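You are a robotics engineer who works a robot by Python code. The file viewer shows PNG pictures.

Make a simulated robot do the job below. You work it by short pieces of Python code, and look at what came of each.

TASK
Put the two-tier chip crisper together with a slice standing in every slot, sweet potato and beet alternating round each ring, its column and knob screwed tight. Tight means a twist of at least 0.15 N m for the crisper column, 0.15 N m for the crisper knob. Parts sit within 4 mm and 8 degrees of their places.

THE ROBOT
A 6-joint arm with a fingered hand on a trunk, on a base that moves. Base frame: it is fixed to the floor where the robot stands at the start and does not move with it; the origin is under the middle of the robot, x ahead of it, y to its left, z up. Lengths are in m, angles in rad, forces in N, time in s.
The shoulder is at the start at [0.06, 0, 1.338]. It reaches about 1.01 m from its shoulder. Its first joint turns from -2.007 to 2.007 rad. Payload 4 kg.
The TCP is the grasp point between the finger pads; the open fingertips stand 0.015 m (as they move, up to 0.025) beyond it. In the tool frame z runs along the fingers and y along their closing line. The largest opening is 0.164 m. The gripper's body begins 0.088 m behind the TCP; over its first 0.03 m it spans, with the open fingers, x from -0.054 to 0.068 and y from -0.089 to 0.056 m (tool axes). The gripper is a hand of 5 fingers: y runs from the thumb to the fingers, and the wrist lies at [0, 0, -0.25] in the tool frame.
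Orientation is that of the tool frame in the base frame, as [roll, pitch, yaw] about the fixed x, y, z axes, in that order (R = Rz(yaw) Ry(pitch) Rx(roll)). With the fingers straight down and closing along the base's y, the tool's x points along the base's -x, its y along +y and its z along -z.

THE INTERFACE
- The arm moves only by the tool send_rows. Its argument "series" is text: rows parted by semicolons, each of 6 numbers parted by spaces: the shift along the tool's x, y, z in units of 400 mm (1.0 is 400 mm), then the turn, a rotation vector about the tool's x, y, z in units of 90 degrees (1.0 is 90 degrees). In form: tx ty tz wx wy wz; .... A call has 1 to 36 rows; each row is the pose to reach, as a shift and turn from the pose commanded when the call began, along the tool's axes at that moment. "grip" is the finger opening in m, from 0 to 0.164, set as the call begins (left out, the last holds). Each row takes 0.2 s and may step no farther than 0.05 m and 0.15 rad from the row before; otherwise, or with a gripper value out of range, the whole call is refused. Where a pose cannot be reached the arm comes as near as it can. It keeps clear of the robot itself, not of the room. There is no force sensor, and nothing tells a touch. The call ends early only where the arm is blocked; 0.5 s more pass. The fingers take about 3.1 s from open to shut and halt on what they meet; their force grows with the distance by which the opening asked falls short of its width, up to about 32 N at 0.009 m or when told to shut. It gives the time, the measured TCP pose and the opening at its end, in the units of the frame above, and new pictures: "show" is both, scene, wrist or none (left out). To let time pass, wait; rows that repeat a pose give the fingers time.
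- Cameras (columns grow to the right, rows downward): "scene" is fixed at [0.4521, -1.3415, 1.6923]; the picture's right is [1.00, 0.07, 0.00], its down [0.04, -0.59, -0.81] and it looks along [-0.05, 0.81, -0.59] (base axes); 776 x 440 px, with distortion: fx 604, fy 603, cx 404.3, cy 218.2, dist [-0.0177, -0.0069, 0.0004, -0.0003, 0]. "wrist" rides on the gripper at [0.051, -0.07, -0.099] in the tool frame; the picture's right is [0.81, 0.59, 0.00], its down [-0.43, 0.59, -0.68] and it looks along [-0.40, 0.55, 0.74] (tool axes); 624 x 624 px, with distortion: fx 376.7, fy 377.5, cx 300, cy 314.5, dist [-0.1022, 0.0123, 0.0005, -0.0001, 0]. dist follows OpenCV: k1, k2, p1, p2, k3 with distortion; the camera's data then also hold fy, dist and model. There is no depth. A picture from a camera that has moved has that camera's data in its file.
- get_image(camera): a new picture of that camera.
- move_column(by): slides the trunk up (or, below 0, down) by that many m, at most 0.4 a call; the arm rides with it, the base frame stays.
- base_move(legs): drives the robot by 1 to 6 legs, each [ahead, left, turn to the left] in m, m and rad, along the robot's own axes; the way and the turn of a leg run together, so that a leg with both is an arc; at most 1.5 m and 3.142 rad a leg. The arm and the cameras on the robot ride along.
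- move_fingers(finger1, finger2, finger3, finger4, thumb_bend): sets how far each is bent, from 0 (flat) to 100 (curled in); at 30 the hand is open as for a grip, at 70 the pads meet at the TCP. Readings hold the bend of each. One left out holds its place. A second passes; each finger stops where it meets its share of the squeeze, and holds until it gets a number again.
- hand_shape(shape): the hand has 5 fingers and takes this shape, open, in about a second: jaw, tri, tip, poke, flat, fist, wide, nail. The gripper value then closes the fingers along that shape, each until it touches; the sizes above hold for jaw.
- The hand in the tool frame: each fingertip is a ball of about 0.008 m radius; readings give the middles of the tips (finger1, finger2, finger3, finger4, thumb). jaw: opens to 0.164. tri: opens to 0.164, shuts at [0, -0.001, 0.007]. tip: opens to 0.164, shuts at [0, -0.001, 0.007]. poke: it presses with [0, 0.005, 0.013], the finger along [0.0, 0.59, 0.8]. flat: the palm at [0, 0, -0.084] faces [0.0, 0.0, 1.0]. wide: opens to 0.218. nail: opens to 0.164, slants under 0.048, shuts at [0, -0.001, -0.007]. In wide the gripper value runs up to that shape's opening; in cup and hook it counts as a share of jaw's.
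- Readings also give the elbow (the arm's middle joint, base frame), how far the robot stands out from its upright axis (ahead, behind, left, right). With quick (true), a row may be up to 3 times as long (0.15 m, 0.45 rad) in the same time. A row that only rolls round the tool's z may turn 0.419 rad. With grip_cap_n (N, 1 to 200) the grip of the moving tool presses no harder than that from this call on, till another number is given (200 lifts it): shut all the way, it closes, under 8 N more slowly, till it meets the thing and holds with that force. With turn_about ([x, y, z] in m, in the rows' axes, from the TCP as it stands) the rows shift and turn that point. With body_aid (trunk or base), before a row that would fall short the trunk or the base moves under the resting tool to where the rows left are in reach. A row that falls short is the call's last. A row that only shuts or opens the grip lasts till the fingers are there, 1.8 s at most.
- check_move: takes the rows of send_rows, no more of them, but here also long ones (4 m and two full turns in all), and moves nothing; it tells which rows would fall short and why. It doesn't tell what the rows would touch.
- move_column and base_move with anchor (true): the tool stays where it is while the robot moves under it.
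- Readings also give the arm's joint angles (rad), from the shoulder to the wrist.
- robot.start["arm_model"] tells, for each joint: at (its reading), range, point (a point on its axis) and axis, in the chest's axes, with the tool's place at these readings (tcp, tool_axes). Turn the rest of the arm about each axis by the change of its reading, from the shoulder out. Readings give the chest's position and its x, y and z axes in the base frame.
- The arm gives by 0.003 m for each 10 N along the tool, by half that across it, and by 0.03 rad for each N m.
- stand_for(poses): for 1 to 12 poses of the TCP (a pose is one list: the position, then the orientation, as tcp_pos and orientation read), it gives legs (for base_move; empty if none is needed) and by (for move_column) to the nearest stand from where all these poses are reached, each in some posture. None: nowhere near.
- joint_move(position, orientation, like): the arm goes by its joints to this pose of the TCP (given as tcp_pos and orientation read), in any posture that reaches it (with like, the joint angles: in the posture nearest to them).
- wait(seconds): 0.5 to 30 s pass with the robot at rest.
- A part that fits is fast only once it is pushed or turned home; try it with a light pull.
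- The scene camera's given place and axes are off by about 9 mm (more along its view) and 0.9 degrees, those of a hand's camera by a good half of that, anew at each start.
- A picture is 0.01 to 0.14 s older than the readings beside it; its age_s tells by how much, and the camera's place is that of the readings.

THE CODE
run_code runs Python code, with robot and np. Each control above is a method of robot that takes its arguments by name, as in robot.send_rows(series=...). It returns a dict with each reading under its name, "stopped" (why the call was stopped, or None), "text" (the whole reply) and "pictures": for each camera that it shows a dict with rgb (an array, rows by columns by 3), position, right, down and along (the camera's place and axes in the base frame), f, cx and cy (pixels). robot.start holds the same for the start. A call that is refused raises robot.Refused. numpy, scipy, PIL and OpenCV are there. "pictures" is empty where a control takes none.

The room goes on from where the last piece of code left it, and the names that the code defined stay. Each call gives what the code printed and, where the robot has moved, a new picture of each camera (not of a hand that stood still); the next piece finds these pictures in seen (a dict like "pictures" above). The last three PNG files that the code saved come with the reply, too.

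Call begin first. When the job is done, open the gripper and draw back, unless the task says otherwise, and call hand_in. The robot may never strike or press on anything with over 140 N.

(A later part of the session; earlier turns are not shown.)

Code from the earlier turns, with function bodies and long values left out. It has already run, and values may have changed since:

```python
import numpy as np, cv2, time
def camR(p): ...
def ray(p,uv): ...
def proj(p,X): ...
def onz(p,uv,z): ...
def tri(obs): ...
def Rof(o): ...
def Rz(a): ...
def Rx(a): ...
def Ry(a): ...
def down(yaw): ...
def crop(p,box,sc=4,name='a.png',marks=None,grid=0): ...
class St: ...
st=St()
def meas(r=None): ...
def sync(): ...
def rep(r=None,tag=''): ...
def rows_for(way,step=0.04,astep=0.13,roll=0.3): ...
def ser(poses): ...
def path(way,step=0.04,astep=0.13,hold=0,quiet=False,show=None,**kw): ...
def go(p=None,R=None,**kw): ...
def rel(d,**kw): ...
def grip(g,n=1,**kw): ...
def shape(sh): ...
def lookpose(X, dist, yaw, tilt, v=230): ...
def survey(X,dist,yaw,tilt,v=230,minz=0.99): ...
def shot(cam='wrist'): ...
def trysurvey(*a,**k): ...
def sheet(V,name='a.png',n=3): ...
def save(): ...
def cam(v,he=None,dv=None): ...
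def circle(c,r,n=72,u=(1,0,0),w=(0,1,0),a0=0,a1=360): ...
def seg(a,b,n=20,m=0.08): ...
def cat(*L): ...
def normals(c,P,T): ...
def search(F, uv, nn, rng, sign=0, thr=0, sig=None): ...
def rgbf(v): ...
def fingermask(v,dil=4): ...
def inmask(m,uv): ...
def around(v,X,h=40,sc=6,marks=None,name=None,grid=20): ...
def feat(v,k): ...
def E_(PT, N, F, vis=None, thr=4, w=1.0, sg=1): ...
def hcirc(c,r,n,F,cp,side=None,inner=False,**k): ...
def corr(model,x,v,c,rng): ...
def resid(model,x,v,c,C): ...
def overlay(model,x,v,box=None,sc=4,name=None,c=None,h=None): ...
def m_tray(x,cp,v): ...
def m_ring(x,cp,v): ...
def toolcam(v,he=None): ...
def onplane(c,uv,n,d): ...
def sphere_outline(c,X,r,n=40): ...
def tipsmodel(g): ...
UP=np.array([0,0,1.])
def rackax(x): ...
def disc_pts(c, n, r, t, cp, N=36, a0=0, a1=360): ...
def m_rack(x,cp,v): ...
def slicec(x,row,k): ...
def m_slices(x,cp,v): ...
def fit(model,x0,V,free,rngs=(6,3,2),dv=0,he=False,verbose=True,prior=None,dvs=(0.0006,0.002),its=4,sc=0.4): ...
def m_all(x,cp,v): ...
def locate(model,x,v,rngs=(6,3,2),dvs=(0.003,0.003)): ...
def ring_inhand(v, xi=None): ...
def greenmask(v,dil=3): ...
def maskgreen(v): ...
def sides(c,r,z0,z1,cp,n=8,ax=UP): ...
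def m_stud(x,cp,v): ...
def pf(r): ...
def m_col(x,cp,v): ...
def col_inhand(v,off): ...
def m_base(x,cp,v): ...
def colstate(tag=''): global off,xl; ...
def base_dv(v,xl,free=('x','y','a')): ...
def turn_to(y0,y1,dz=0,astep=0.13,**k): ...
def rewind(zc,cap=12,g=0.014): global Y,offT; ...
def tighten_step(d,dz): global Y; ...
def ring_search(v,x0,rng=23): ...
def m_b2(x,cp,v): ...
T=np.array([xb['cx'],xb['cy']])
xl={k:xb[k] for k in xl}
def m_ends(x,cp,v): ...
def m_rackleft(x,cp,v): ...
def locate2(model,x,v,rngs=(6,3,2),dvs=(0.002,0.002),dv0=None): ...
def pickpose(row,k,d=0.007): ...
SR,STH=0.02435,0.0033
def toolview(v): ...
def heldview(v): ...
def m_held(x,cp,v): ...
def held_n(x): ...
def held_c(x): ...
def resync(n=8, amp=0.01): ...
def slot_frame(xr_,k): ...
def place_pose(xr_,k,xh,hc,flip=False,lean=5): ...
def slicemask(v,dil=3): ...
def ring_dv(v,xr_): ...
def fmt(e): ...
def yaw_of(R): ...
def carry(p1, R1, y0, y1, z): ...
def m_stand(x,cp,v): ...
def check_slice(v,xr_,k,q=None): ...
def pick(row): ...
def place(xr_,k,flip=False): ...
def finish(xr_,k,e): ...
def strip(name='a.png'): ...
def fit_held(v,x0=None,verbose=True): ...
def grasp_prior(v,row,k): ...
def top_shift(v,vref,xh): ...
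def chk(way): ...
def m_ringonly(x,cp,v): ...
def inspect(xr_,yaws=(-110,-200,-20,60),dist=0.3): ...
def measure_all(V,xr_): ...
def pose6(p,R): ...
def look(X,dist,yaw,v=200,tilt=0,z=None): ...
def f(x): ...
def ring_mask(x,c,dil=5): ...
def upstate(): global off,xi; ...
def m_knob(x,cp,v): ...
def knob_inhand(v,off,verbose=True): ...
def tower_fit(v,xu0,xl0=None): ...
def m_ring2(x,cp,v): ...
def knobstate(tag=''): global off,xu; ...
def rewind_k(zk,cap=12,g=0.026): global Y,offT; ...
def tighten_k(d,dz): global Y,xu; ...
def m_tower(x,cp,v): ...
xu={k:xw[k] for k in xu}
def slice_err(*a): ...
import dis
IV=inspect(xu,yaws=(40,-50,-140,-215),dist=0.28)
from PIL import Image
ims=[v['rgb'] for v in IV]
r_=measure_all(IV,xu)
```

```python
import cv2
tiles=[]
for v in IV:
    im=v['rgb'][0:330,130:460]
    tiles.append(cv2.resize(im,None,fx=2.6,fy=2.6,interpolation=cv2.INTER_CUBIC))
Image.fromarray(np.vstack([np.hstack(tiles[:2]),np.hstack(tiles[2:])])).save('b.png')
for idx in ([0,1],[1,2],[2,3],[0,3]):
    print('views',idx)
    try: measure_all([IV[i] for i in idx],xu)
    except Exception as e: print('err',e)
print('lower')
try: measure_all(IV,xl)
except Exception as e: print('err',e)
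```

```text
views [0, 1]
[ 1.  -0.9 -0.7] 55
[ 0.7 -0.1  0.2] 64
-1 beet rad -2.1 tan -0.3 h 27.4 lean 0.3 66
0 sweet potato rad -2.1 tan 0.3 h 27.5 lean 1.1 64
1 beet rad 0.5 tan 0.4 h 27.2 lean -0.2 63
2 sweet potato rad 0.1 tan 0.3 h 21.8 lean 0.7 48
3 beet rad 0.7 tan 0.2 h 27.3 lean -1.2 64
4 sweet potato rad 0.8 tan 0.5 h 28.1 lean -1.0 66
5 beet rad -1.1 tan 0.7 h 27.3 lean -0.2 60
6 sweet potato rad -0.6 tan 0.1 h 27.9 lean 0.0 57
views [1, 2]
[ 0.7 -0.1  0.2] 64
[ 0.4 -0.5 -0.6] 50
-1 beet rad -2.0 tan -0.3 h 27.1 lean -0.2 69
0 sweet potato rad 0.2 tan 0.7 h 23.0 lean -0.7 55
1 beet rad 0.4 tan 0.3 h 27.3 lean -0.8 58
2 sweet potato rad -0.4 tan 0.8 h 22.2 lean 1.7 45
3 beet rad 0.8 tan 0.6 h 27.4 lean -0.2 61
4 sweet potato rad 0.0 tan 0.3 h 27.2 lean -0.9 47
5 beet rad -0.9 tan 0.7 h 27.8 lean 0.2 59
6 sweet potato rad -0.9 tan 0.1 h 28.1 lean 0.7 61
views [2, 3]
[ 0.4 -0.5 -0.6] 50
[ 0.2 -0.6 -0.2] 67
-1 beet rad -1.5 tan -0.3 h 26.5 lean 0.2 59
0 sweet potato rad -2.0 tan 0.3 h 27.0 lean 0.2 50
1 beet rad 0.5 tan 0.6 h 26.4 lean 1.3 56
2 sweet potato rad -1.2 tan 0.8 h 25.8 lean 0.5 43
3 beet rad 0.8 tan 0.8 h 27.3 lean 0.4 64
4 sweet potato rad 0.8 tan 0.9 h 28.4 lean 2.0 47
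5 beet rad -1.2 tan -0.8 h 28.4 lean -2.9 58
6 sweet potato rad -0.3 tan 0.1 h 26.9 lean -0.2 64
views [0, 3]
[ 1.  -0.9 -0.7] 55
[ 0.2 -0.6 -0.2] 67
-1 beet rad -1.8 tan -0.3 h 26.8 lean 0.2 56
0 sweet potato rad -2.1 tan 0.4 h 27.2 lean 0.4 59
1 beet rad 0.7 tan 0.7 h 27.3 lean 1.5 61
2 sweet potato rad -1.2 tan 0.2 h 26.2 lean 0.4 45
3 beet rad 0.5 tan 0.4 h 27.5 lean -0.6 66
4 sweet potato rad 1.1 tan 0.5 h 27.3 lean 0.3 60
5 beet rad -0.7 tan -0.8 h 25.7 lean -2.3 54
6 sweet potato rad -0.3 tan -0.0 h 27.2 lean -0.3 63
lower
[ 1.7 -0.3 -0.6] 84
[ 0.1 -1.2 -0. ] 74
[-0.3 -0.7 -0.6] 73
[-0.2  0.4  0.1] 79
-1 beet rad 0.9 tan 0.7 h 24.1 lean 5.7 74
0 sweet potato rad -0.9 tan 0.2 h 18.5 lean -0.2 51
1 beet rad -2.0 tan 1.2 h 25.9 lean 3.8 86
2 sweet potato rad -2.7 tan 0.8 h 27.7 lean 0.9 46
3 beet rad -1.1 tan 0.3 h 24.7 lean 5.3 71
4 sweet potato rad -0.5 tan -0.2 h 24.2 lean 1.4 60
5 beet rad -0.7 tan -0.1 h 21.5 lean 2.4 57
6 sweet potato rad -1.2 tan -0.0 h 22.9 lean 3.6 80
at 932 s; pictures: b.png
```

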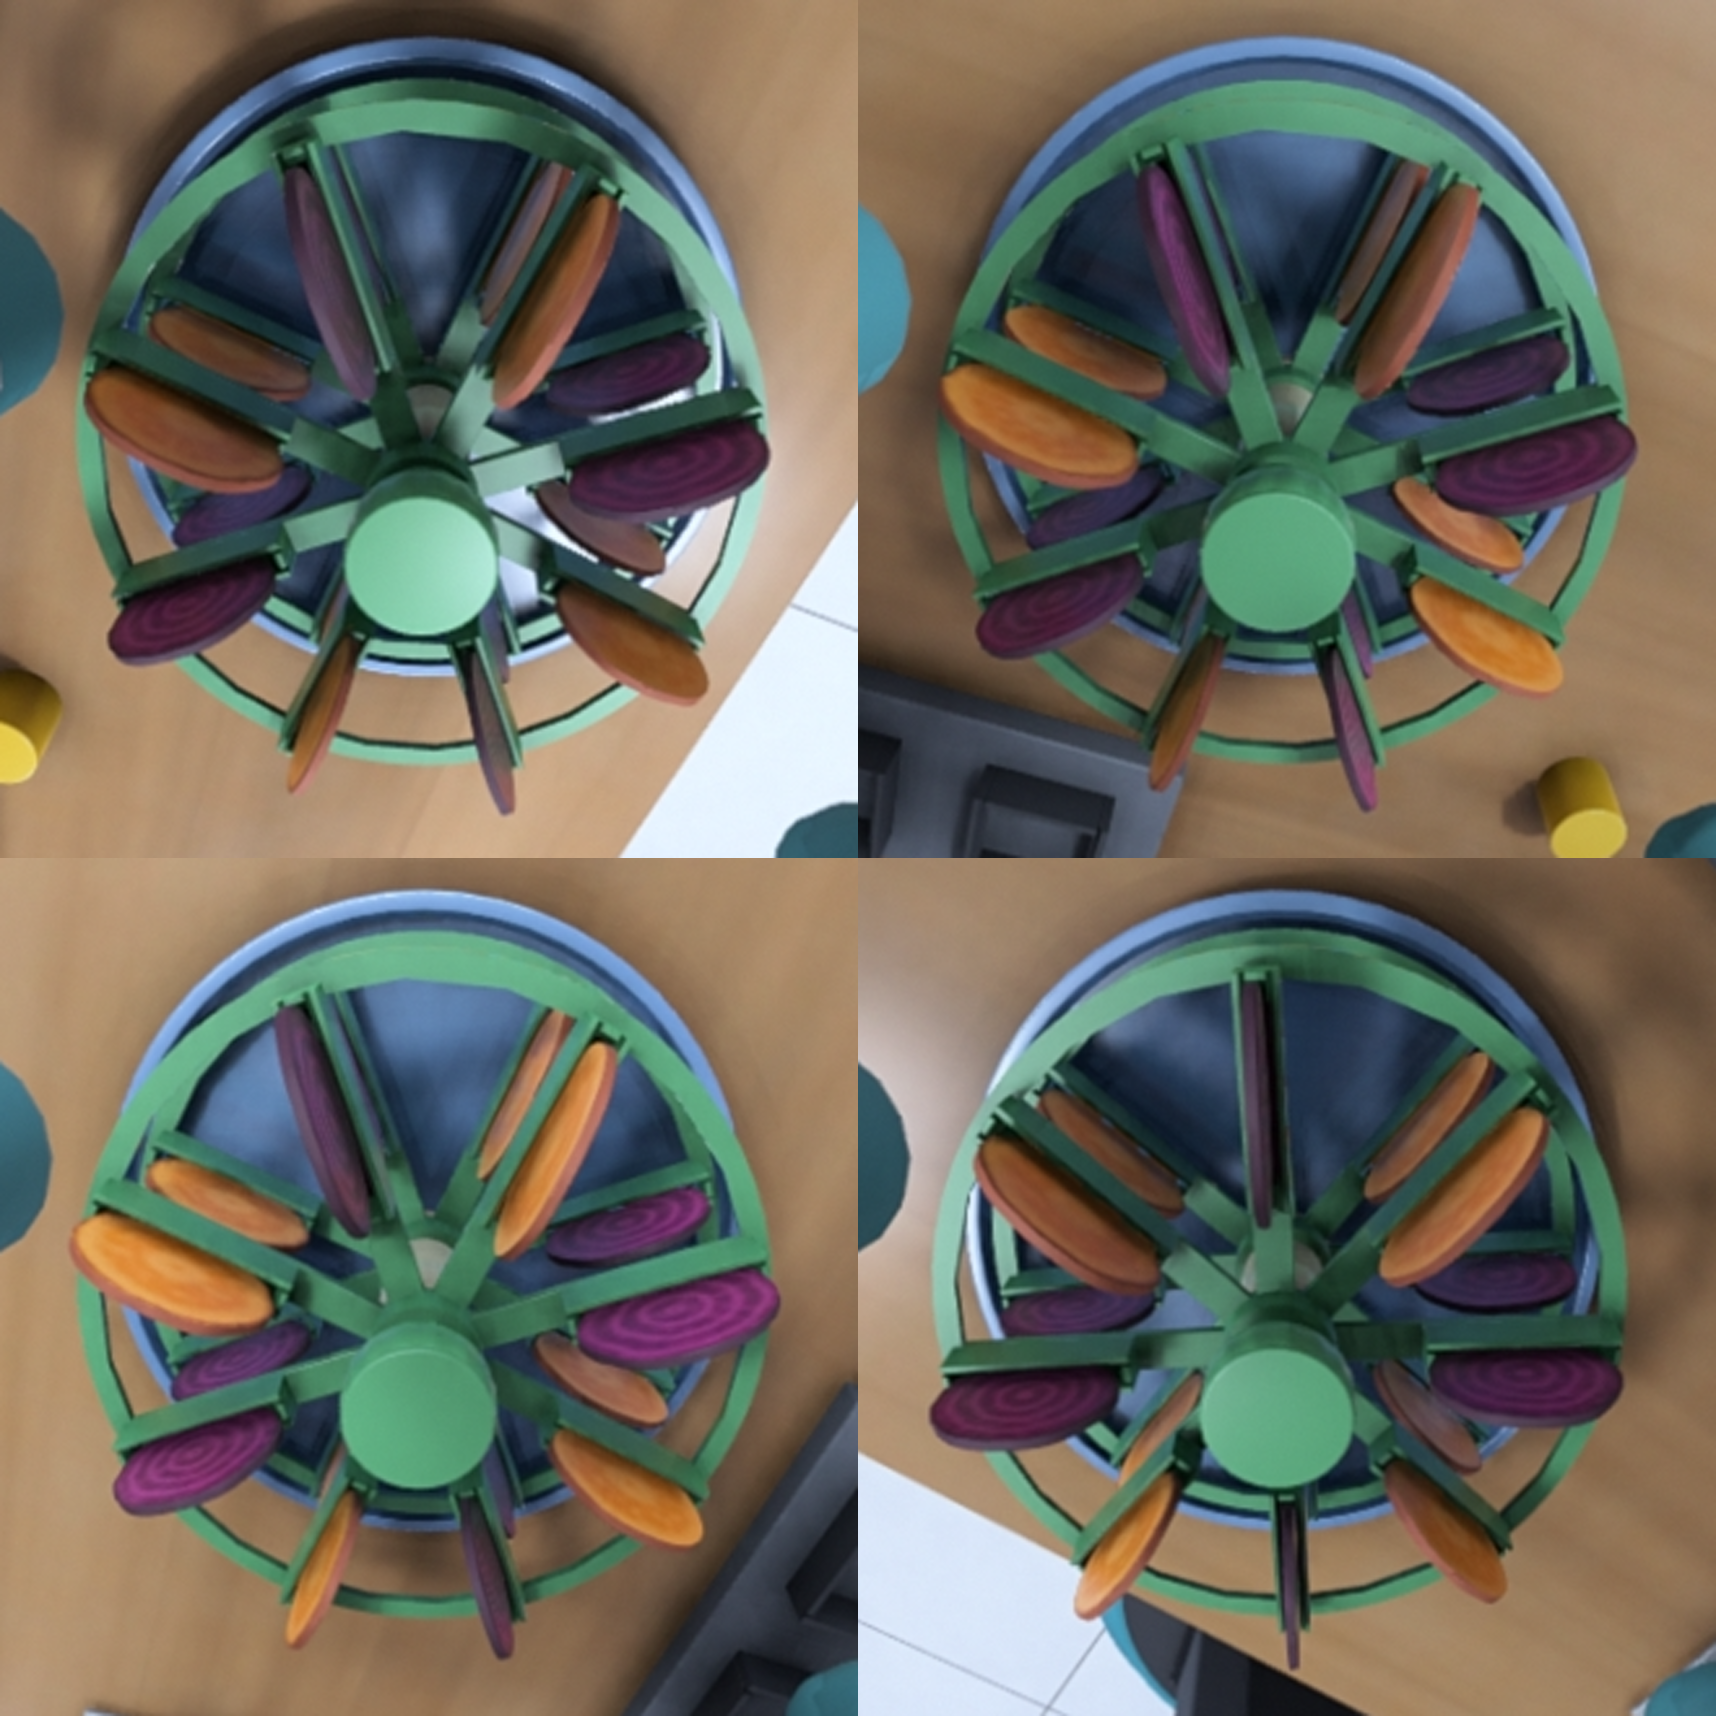

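```python
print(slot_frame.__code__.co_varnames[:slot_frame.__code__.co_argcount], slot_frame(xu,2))
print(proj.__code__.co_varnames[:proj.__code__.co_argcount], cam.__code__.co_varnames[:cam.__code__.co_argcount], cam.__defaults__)
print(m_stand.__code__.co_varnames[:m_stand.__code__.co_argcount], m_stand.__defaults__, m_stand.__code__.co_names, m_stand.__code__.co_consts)
print(xu,xl)
dis.dis(measure_all)
```

```text
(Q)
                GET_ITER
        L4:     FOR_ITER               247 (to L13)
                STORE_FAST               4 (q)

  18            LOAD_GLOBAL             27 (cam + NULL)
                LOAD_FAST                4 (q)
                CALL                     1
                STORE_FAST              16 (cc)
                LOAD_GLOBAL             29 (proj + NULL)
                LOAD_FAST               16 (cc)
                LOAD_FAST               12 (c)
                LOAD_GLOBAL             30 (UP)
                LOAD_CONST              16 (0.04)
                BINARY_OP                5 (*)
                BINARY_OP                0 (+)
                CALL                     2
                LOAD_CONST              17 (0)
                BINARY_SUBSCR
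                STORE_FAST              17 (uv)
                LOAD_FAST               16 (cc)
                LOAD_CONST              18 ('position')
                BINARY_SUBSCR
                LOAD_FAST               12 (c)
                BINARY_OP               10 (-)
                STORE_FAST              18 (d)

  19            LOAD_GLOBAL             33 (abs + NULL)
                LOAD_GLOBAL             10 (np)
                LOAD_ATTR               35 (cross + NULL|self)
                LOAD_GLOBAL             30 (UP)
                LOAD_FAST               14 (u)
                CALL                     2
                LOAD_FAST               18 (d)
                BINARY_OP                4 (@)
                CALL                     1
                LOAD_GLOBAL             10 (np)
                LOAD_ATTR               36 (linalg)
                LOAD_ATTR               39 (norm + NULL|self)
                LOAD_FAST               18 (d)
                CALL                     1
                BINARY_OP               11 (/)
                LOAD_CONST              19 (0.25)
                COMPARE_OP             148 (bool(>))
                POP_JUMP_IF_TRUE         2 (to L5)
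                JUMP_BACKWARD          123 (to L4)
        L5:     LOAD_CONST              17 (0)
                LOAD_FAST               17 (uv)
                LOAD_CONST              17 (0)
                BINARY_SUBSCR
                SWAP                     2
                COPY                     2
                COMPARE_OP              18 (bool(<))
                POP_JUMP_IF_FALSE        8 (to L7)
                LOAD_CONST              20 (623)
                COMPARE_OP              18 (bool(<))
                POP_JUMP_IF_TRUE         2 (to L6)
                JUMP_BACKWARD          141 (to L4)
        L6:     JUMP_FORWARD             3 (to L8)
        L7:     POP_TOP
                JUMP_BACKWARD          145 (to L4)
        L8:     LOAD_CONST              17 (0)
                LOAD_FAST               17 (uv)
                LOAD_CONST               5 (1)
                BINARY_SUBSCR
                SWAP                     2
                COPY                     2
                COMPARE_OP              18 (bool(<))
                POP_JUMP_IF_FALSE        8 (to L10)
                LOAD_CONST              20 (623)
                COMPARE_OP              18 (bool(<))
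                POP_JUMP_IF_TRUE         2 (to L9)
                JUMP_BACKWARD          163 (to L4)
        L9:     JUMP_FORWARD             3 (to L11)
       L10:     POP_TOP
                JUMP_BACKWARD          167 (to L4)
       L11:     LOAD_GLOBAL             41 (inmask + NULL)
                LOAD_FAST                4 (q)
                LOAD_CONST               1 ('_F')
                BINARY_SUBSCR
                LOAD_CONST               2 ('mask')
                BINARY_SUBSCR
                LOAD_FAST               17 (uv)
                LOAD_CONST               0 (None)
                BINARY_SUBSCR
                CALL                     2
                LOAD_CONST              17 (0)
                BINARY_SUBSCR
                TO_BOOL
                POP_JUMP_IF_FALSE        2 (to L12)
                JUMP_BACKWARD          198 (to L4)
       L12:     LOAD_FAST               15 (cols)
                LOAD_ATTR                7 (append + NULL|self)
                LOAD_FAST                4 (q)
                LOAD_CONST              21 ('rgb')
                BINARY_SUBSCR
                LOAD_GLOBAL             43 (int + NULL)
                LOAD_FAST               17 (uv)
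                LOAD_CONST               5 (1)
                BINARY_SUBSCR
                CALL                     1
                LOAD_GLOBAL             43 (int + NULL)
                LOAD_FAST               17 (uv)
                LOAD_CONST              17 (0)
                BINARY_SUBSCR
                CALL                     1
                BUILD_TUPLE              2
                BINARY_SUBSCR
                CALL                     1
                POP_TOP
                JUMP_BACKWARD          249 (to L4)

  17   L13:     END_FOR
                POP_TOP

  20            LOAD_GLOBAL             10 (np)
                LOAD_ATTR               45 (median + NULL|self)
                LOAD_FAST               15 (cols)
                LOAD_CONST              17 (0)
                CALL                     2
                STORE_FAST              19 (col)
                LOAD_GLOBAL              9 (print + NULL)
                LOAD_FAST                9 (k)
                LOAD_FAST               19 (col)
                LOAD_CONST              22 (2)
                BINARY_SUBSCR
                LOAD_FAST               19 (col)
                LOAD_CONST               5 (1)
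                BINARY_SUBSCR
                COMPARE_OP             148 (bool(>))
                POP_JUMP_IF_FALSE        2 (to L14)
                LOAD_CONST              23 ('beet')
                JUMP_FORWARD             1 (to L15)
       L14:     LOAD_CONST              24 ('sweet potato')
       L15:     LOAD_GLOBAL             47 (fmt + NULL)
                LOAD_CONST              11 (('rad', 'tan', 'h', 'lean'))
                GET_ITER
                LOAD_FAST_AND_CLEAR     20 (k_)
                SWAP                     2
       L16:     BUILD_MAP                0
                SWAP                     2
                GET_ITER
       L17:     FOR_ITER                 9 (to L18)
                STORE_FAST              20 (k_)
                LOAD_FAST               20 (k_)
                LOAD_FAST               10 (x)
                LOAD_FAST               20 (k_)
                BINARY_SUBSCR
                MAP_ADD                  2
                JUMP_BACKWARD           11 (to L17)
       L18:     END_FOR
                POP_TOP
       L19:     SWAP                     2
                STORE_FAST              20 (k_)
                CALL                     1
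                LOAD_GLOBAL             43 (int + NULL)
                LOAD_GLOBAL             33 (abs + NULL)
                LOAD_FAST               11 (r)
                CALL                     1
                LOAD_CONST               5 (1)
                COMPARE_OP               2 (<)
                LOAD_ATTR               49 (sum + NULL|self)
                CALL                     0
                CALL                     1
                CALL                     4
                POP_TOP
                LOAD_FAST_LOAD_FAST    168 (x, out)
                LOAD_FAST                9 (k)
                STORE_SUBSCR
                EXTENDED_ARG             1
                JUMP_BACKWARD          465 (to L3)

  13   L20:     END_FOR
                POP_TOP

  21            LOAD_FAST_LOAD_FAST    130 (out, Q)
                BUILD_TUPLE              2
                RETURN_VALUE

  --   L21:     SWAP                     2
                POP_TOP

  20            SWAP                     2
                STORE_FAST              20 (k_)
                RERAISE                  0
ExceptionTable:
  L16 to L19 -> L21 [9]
at 932 s; pictures: none, as the robot has not moved
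```

```python
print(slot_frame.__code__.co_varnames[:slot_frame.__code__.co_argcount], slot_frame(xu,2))
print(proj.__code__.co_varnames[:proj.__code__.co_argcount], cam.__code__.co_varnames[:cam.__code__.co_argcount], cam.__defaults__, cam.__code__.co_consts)
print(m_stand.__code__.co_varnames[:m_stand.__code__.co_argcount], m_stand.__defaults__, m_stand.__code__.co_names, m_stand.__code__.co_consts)
print(xu,xl)
print(r_[0][3], r_[1][0].keys())
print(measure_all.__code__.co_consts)
```

```text
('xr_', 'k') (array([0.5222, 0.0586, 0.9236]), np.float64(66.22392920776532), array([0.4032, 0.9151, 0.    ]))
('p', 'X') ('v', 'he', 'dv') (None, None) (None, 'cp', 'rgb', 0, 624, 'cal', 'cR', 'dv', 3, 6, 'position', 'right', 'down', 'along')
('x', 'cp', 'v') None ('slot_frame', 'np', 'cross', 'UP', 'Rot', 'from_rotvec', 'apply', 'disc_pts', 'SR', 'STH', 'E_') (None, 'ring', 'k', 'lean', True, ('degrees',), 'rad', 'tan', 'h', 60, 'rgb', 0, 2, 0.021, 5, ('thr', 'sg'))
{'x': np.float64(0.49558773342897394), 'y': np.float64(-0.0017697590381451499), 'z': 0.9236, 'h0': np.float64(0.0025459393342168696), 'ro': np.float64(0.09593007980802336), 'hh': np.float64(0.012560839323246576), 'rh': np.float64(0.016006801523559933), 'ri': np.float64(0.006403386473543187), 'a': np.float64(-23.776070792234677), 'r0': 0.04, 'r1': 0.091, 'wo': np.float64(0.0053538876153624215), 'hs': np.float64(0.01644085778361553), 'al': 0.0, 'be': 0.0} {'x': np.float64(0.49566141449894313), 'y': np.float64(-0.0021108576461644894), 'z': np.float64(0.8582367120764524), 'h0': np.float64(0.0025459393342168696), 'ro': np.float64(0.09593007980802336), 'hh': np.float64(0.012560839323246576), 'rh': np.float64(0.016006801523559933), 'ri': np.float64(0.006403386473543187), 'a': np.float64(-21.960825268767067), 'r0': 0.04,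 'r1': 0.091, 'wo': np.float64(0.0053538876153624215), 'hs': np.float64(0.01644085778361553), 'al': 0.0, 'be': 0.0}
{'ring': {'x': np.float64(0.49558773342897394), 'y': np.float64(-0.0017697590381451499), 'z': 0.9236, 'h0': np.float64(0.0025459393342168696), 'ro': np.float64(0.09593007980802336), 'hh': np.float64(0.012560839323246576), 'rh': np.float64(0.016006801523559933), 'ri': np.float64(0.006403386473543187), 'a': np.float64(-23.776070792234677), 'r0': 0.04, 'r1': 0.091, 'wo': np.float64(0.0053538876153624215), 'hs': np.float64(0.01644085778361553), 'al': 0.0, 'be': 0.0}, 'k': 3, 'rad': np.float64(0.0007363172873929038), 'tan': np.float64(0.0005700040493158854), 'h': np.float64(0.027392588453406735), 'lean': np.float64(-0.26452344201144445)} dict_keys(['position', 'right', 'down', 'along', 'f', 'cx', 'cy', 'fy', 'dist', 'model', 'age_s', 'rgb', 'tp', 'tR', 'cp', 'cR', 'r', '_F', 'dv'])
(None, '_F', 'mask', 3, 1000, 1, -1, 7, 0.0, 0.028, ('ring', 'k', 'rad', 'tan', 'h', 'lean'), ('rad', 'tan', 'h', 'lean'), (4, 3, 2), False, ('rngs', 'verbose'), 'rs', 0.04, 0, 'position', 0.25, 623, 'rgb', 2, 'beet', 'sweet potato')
at 932 s; pictures: none, as the robot has not moved
```

```python
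print(SR,STH)
def overlay(Q,ring,name,S=3,box=(140,20,450,330)):
    tiles=[]
    for q in Q:
        cc=cam(q)
        im=cv2.resize(np.ascontiguousarray(q['rgb'][box[1]:box[3],box[0]:box[2]]),None,fx=S,fy=S,interpolation=cv2.INTER_CUBIC)
        im=(255*(im/255.)**0.75).astype(np.uint8)
        for k in range(-1,7):
            c,th,u=slot_frame(ring,k); n=np.cross(UP,u)
            sg=np.sign(n@(cc['position']-c))
            for s_,angs in ((sg,np.arange(-20,201,10)),(-sg,np.arange(10,171,10))):
                for a in np.radians(angs):
                    X=c+UP*0.0273+SR*(np.cos(a)*u+np.sin(a)*UP)+s_*n*STH/2
                    uv=proj(cc,X)[0]
                    P=((uv-np.array(box[:2])+0.5)*S-0.5)
                    cv2.circle(im,(int(round(P[0])),int(round(P[1]))),1,(255,255,255) if s_==sg else (0,255,255),-1)
            uv=proj(cc,c+u*0.036)[0];P=(uv-np.array(box[:2]))*S
            cv2.putText(im,str(k),(int(P[0]),int(P[1])),cv2.FONT_HERSHEY_SIMPLEX,0.6,(255,255,0),2)
        tiles.append(im)
    Image.fromarray(np.vstack([np.hstack(tiles[:2]),np.hstack(tiles[2:])])).save(name)
overlay(r_[1],xu,'a.png'); overlay(r_[1],xl,'b.png')
```

```text
0.02435 0.0033
at 932 s; pictures: a.png, b.png
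```

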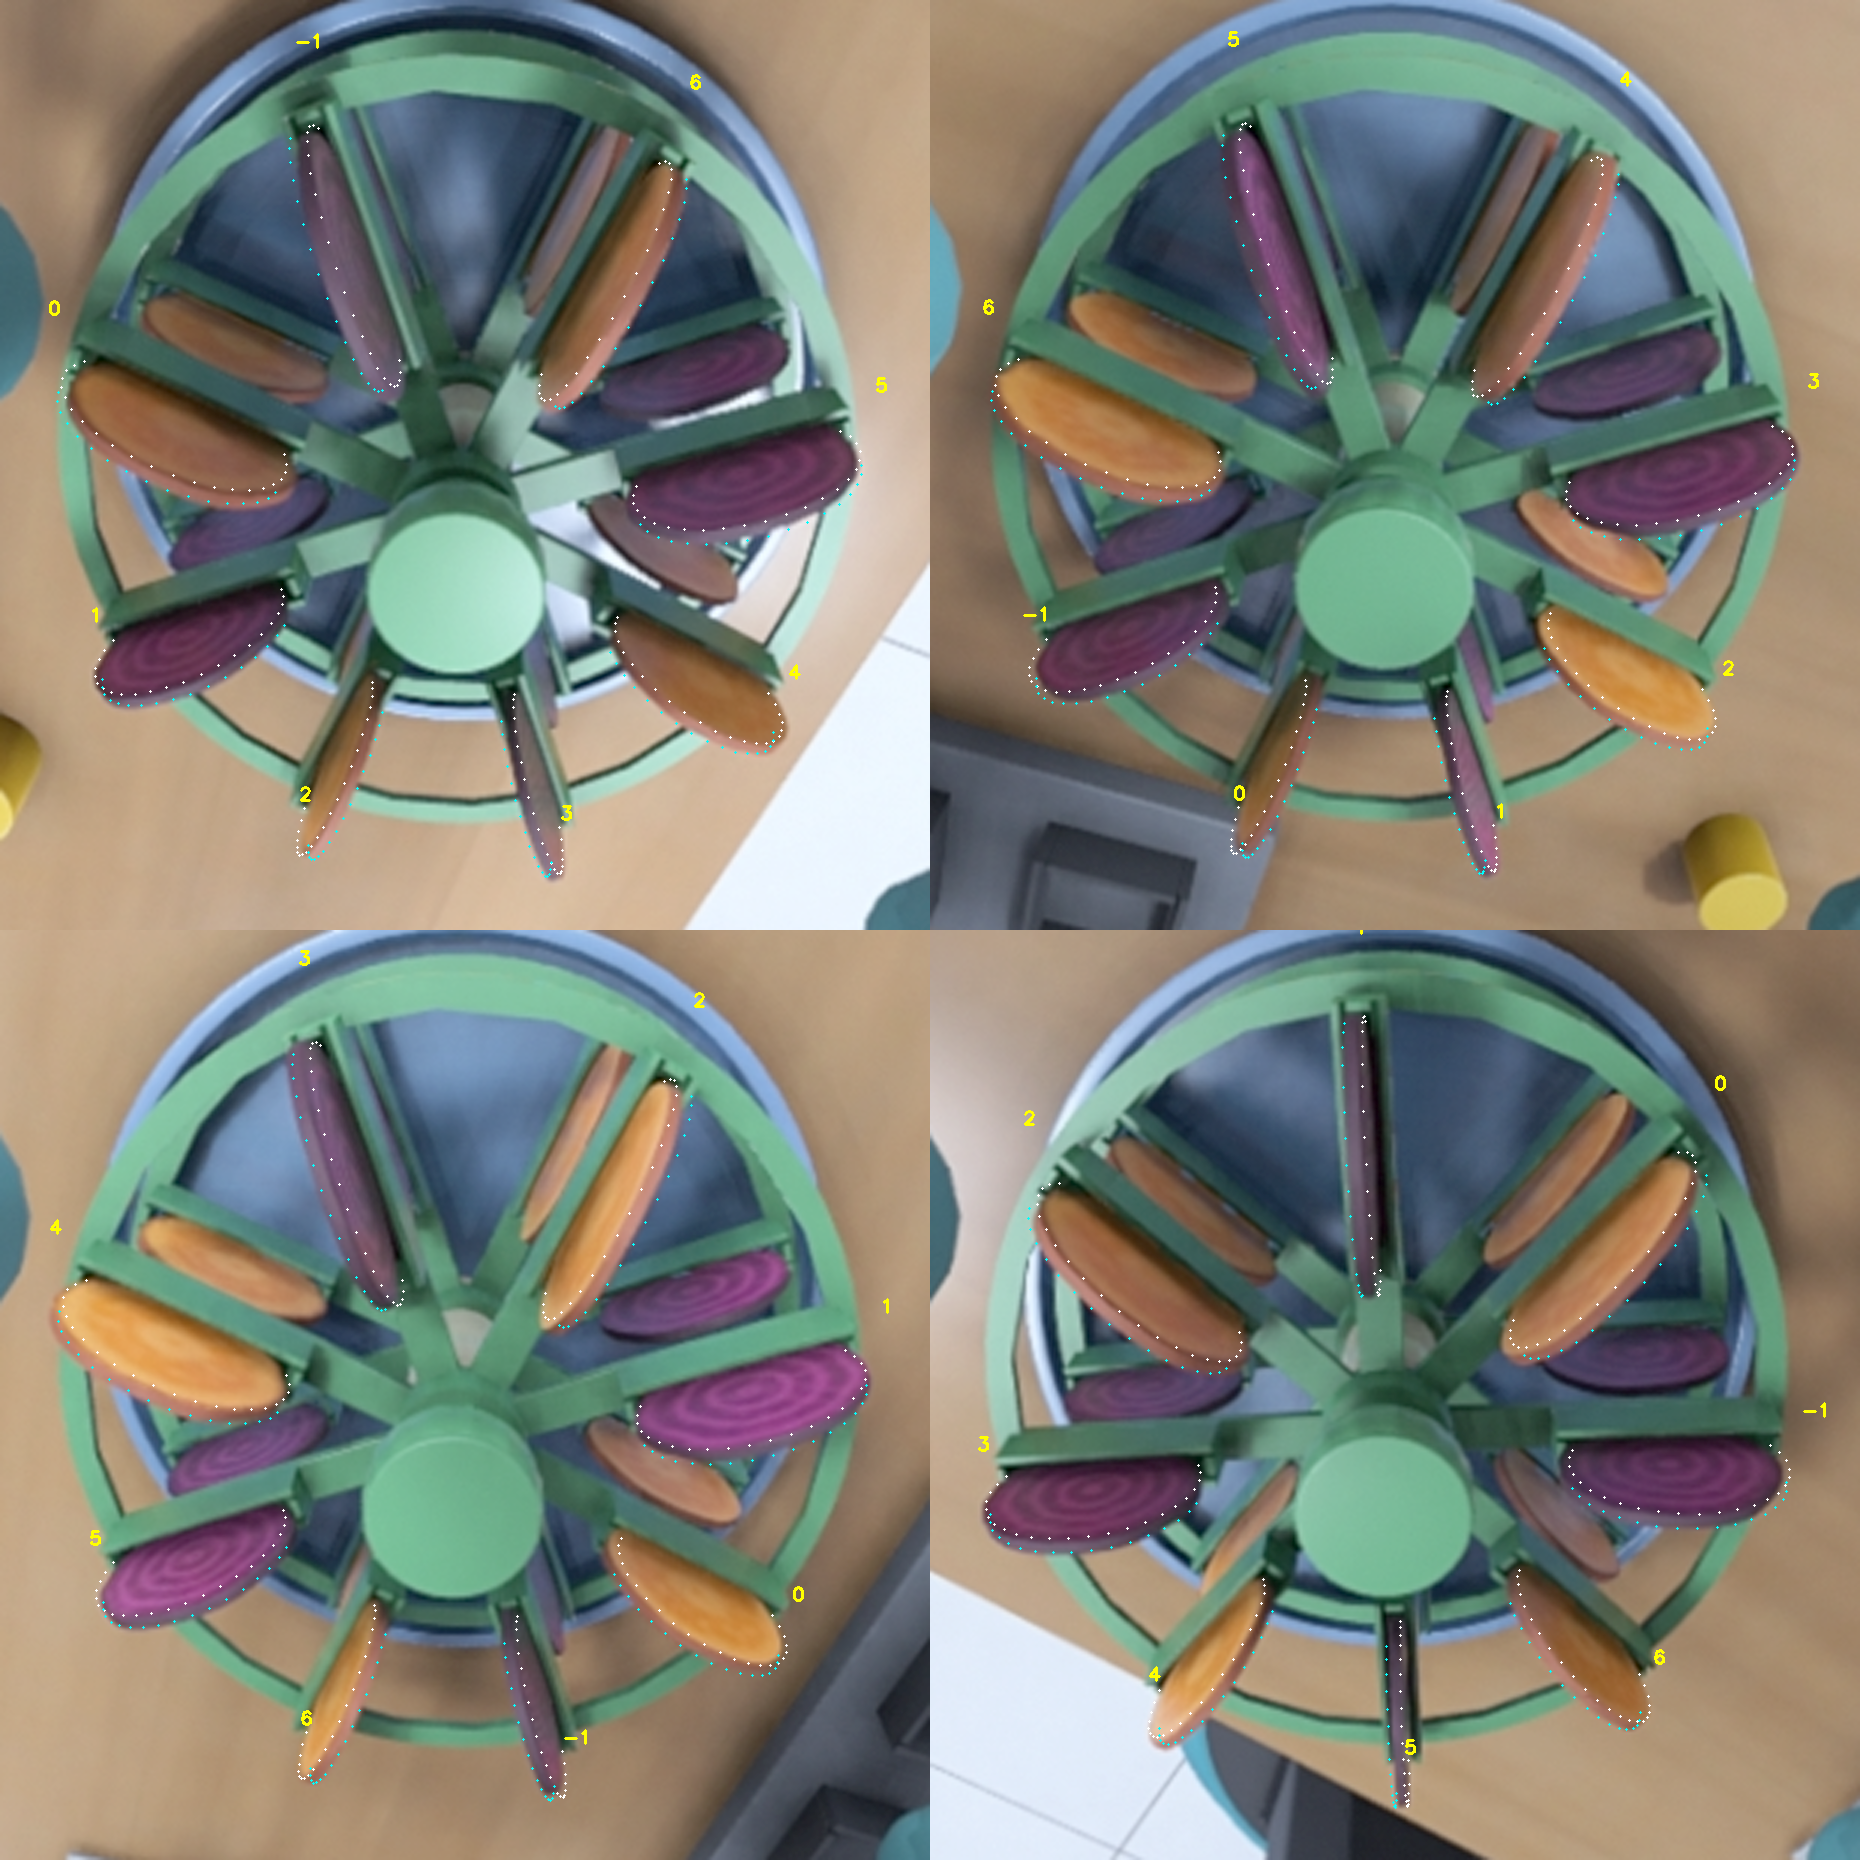

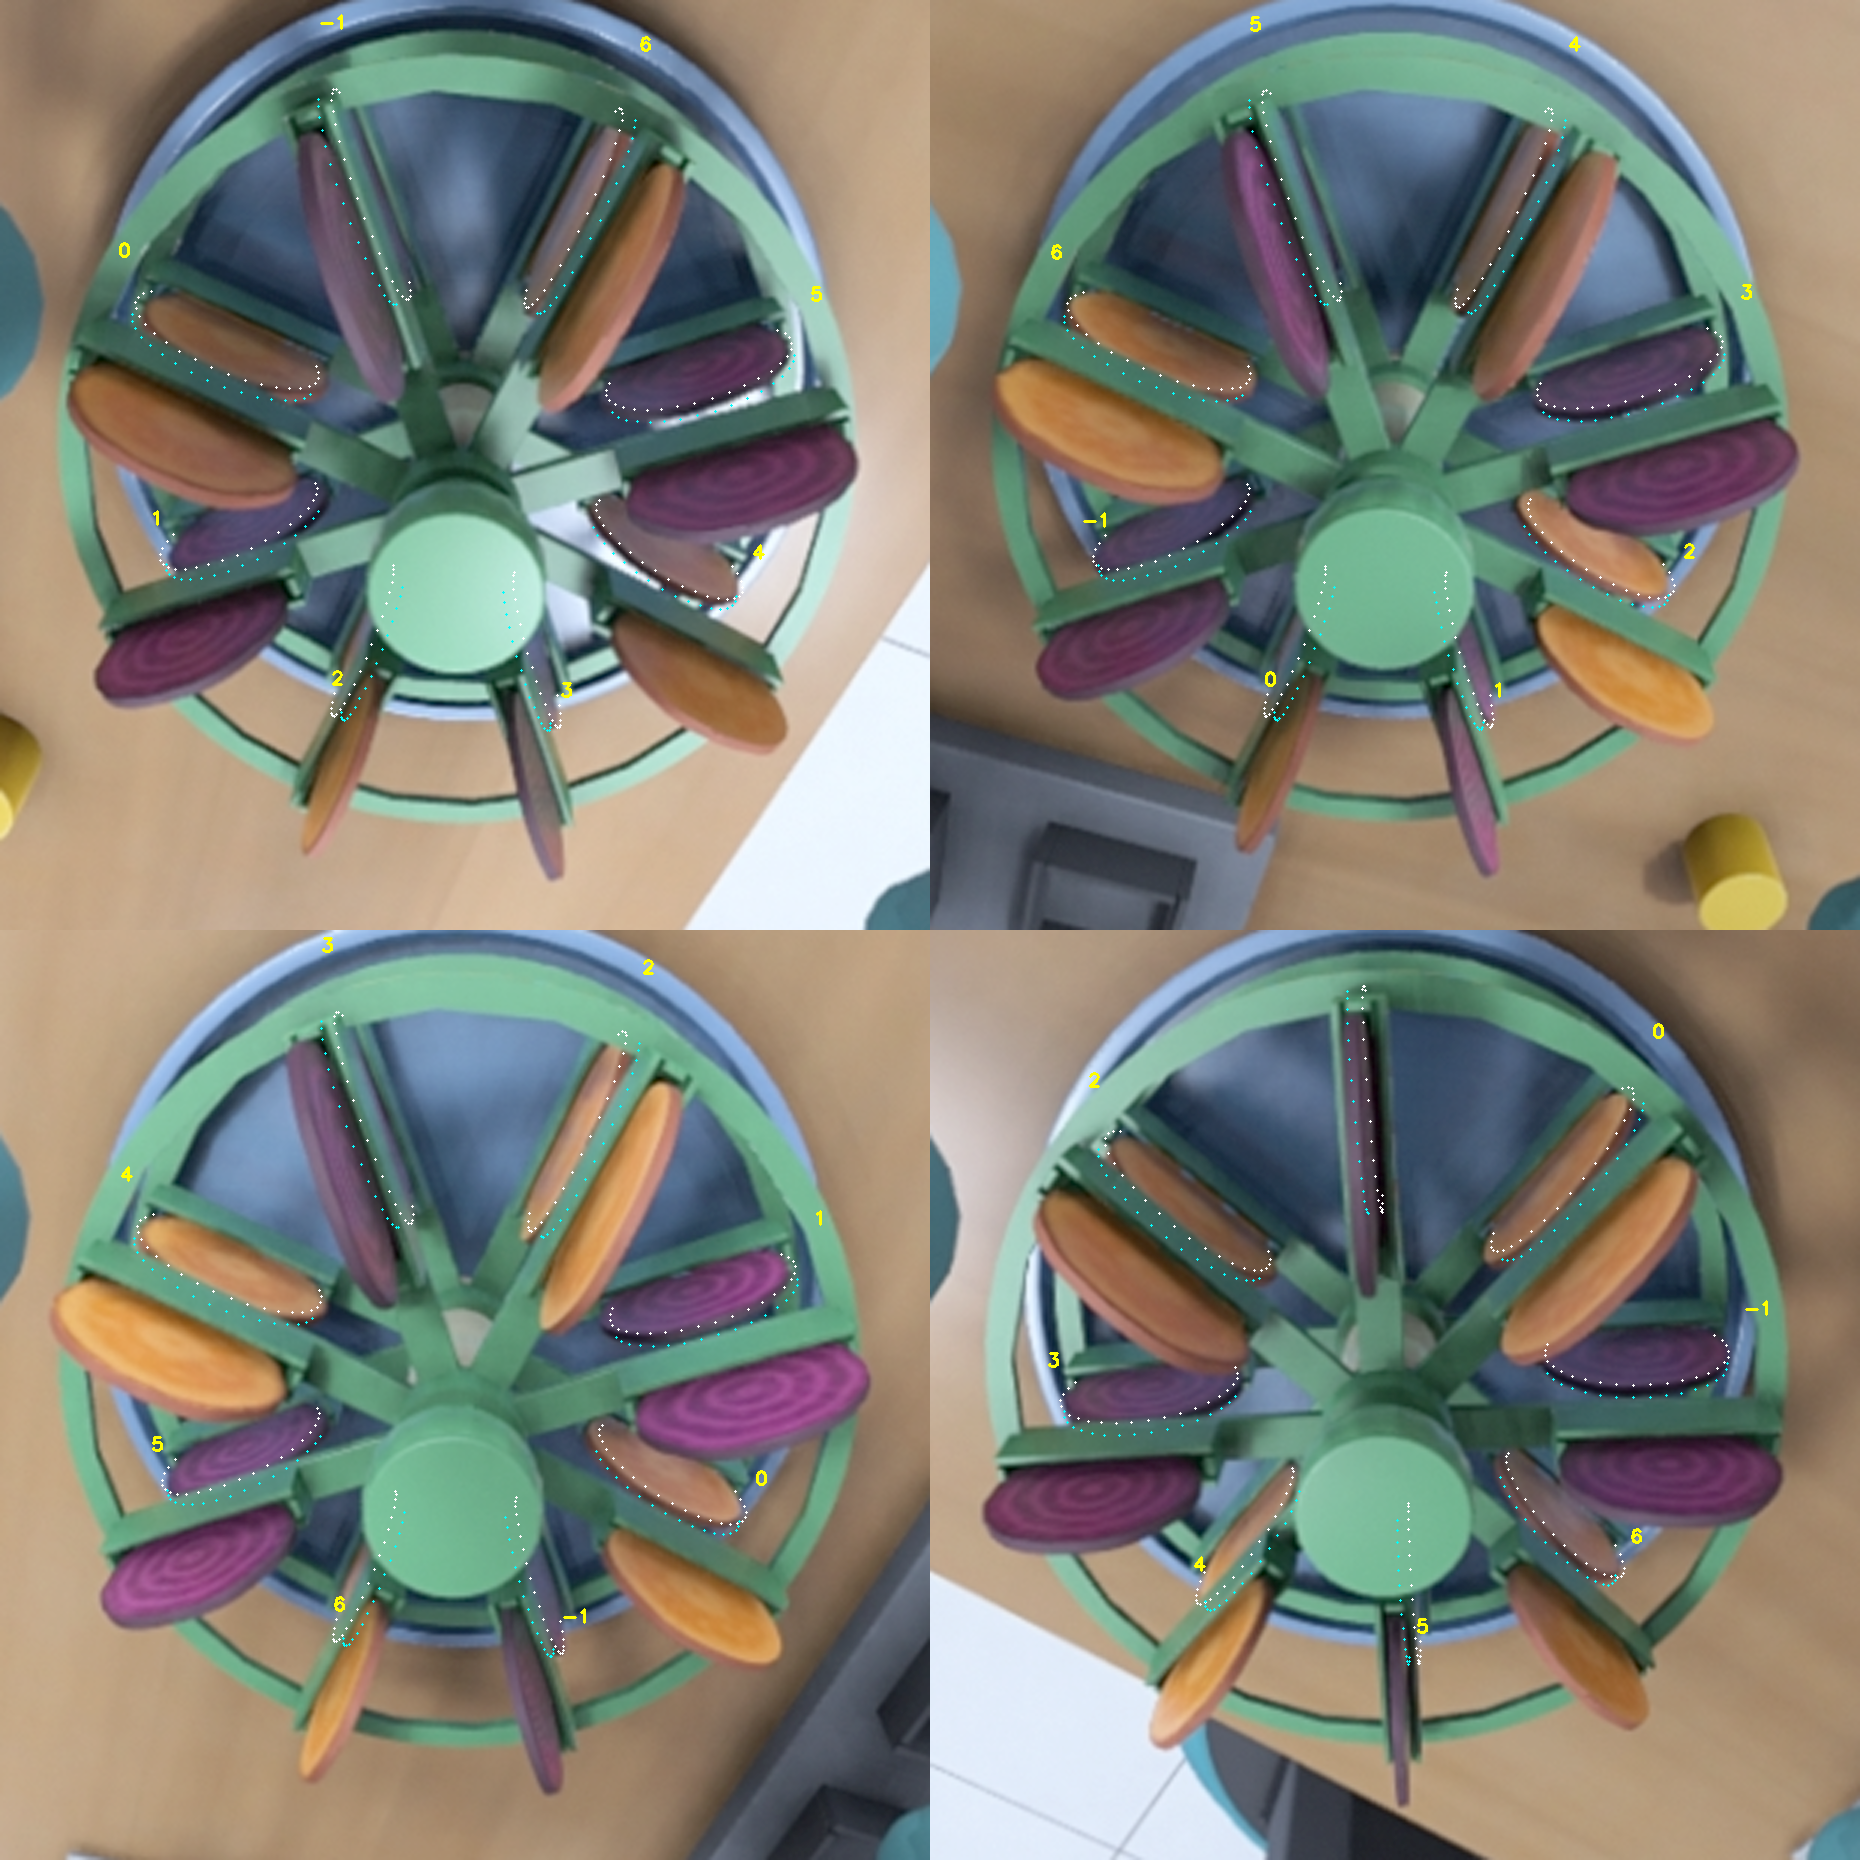

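```python
p_=np.array([0.38,-0.25,1.20]); 
way=carry(p_,down(-120),st.yaw,-120,1.20)
print(chk(way))
path(way,hold=1,quiet=True,grip=0.16); st.yaw=-120
r=robot.wait(seconds=2)
print(r['text'][:600])
sc=robot.get_image(camera='scene')['pictures']['scene']['rgb']
s0=robot.start['pictures']['scene']['rgb']
def up(a): return cv2.resize(np.ascontiguousarray(a[0:400,330:680]),None,fx=2.6,fy=2.6,interpolation=cv2.INTER_CUBIC)
Image.fromarray(np.hstack([up(s0),up(sc)])).save('a.png')
```

```text
every row is in reach
fingertips at the last pose, as now bent (base frame): [[0.405, -0.138, 1.207], [0.447, -0.242, 1.193], [0.408, -0.312, 1.193], [0.292, -0.329, 1.211], [0.322, -0.216, 1.193]]
time_s: 938.4
tcp_pos: [0.3802, -0.2503, 1.1992]
orientation: [3.141, 0.003, 1.046]
finger_gap: 0.1612
shape: tri
bend: [7.0, 31.0, 31.0, 0.0, 31.0]
fingertips: [[0.108, -0.0353, -0.0071], [0.0522, 0.0709, 0.0069], [-0.052, 0.0704, 0.0066], [-0.1126, -0.0363, -0.0111], [-0.0003, -0.0883, 0.0069]]
joint angles: [0.037, -0.096, 0.0, 1.991, 0.0, 1.246, 0.492]
elbow: [-0.0173, -0.2371, 1.543]
trunk travel left (down, up): [-0.716, 0.274]
robot x, y, heading: [-0.0831, -0.2384, 0.0]
stands out: [0.559, 0.341, 0.321, 0.321]
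chest position: [-0.0809, -0.2371, 1.1889]
chest axes: [[1.0, 0.0016, -0.000
at 938 s; pictures: scene, wrist, a.png
```

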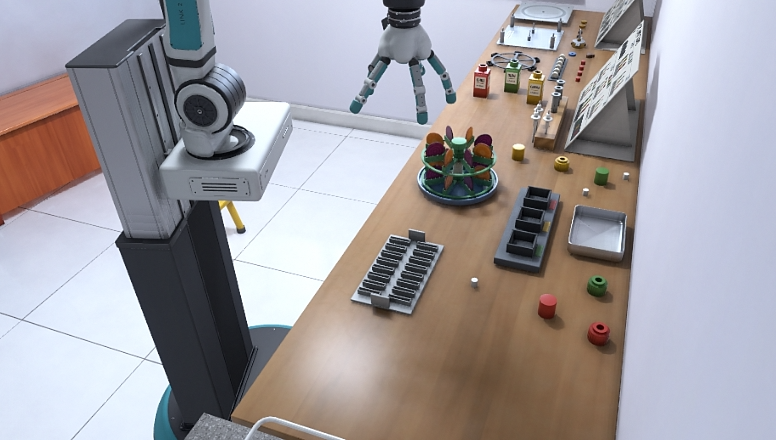

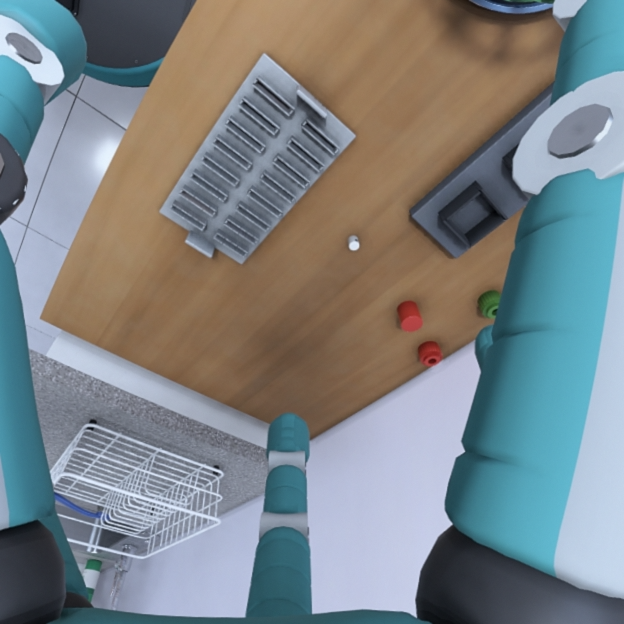

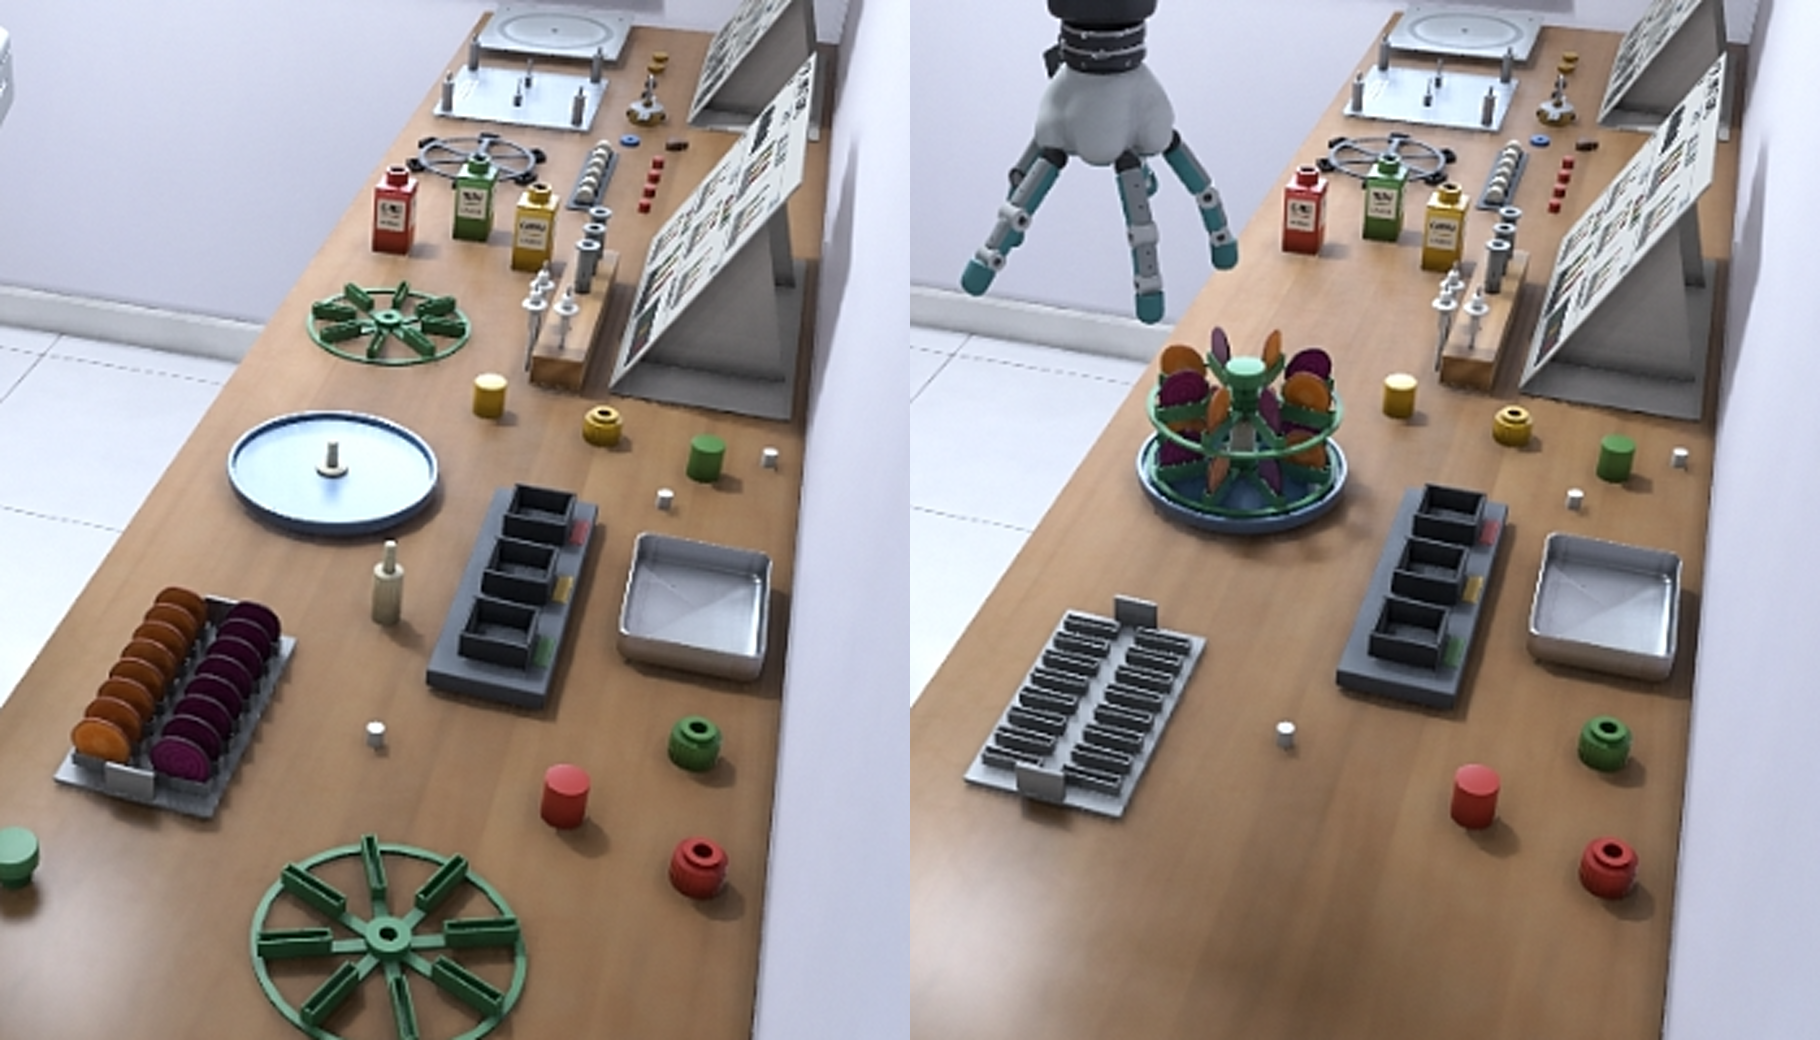

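Request:
hand_in()

```text
Handed in.
```

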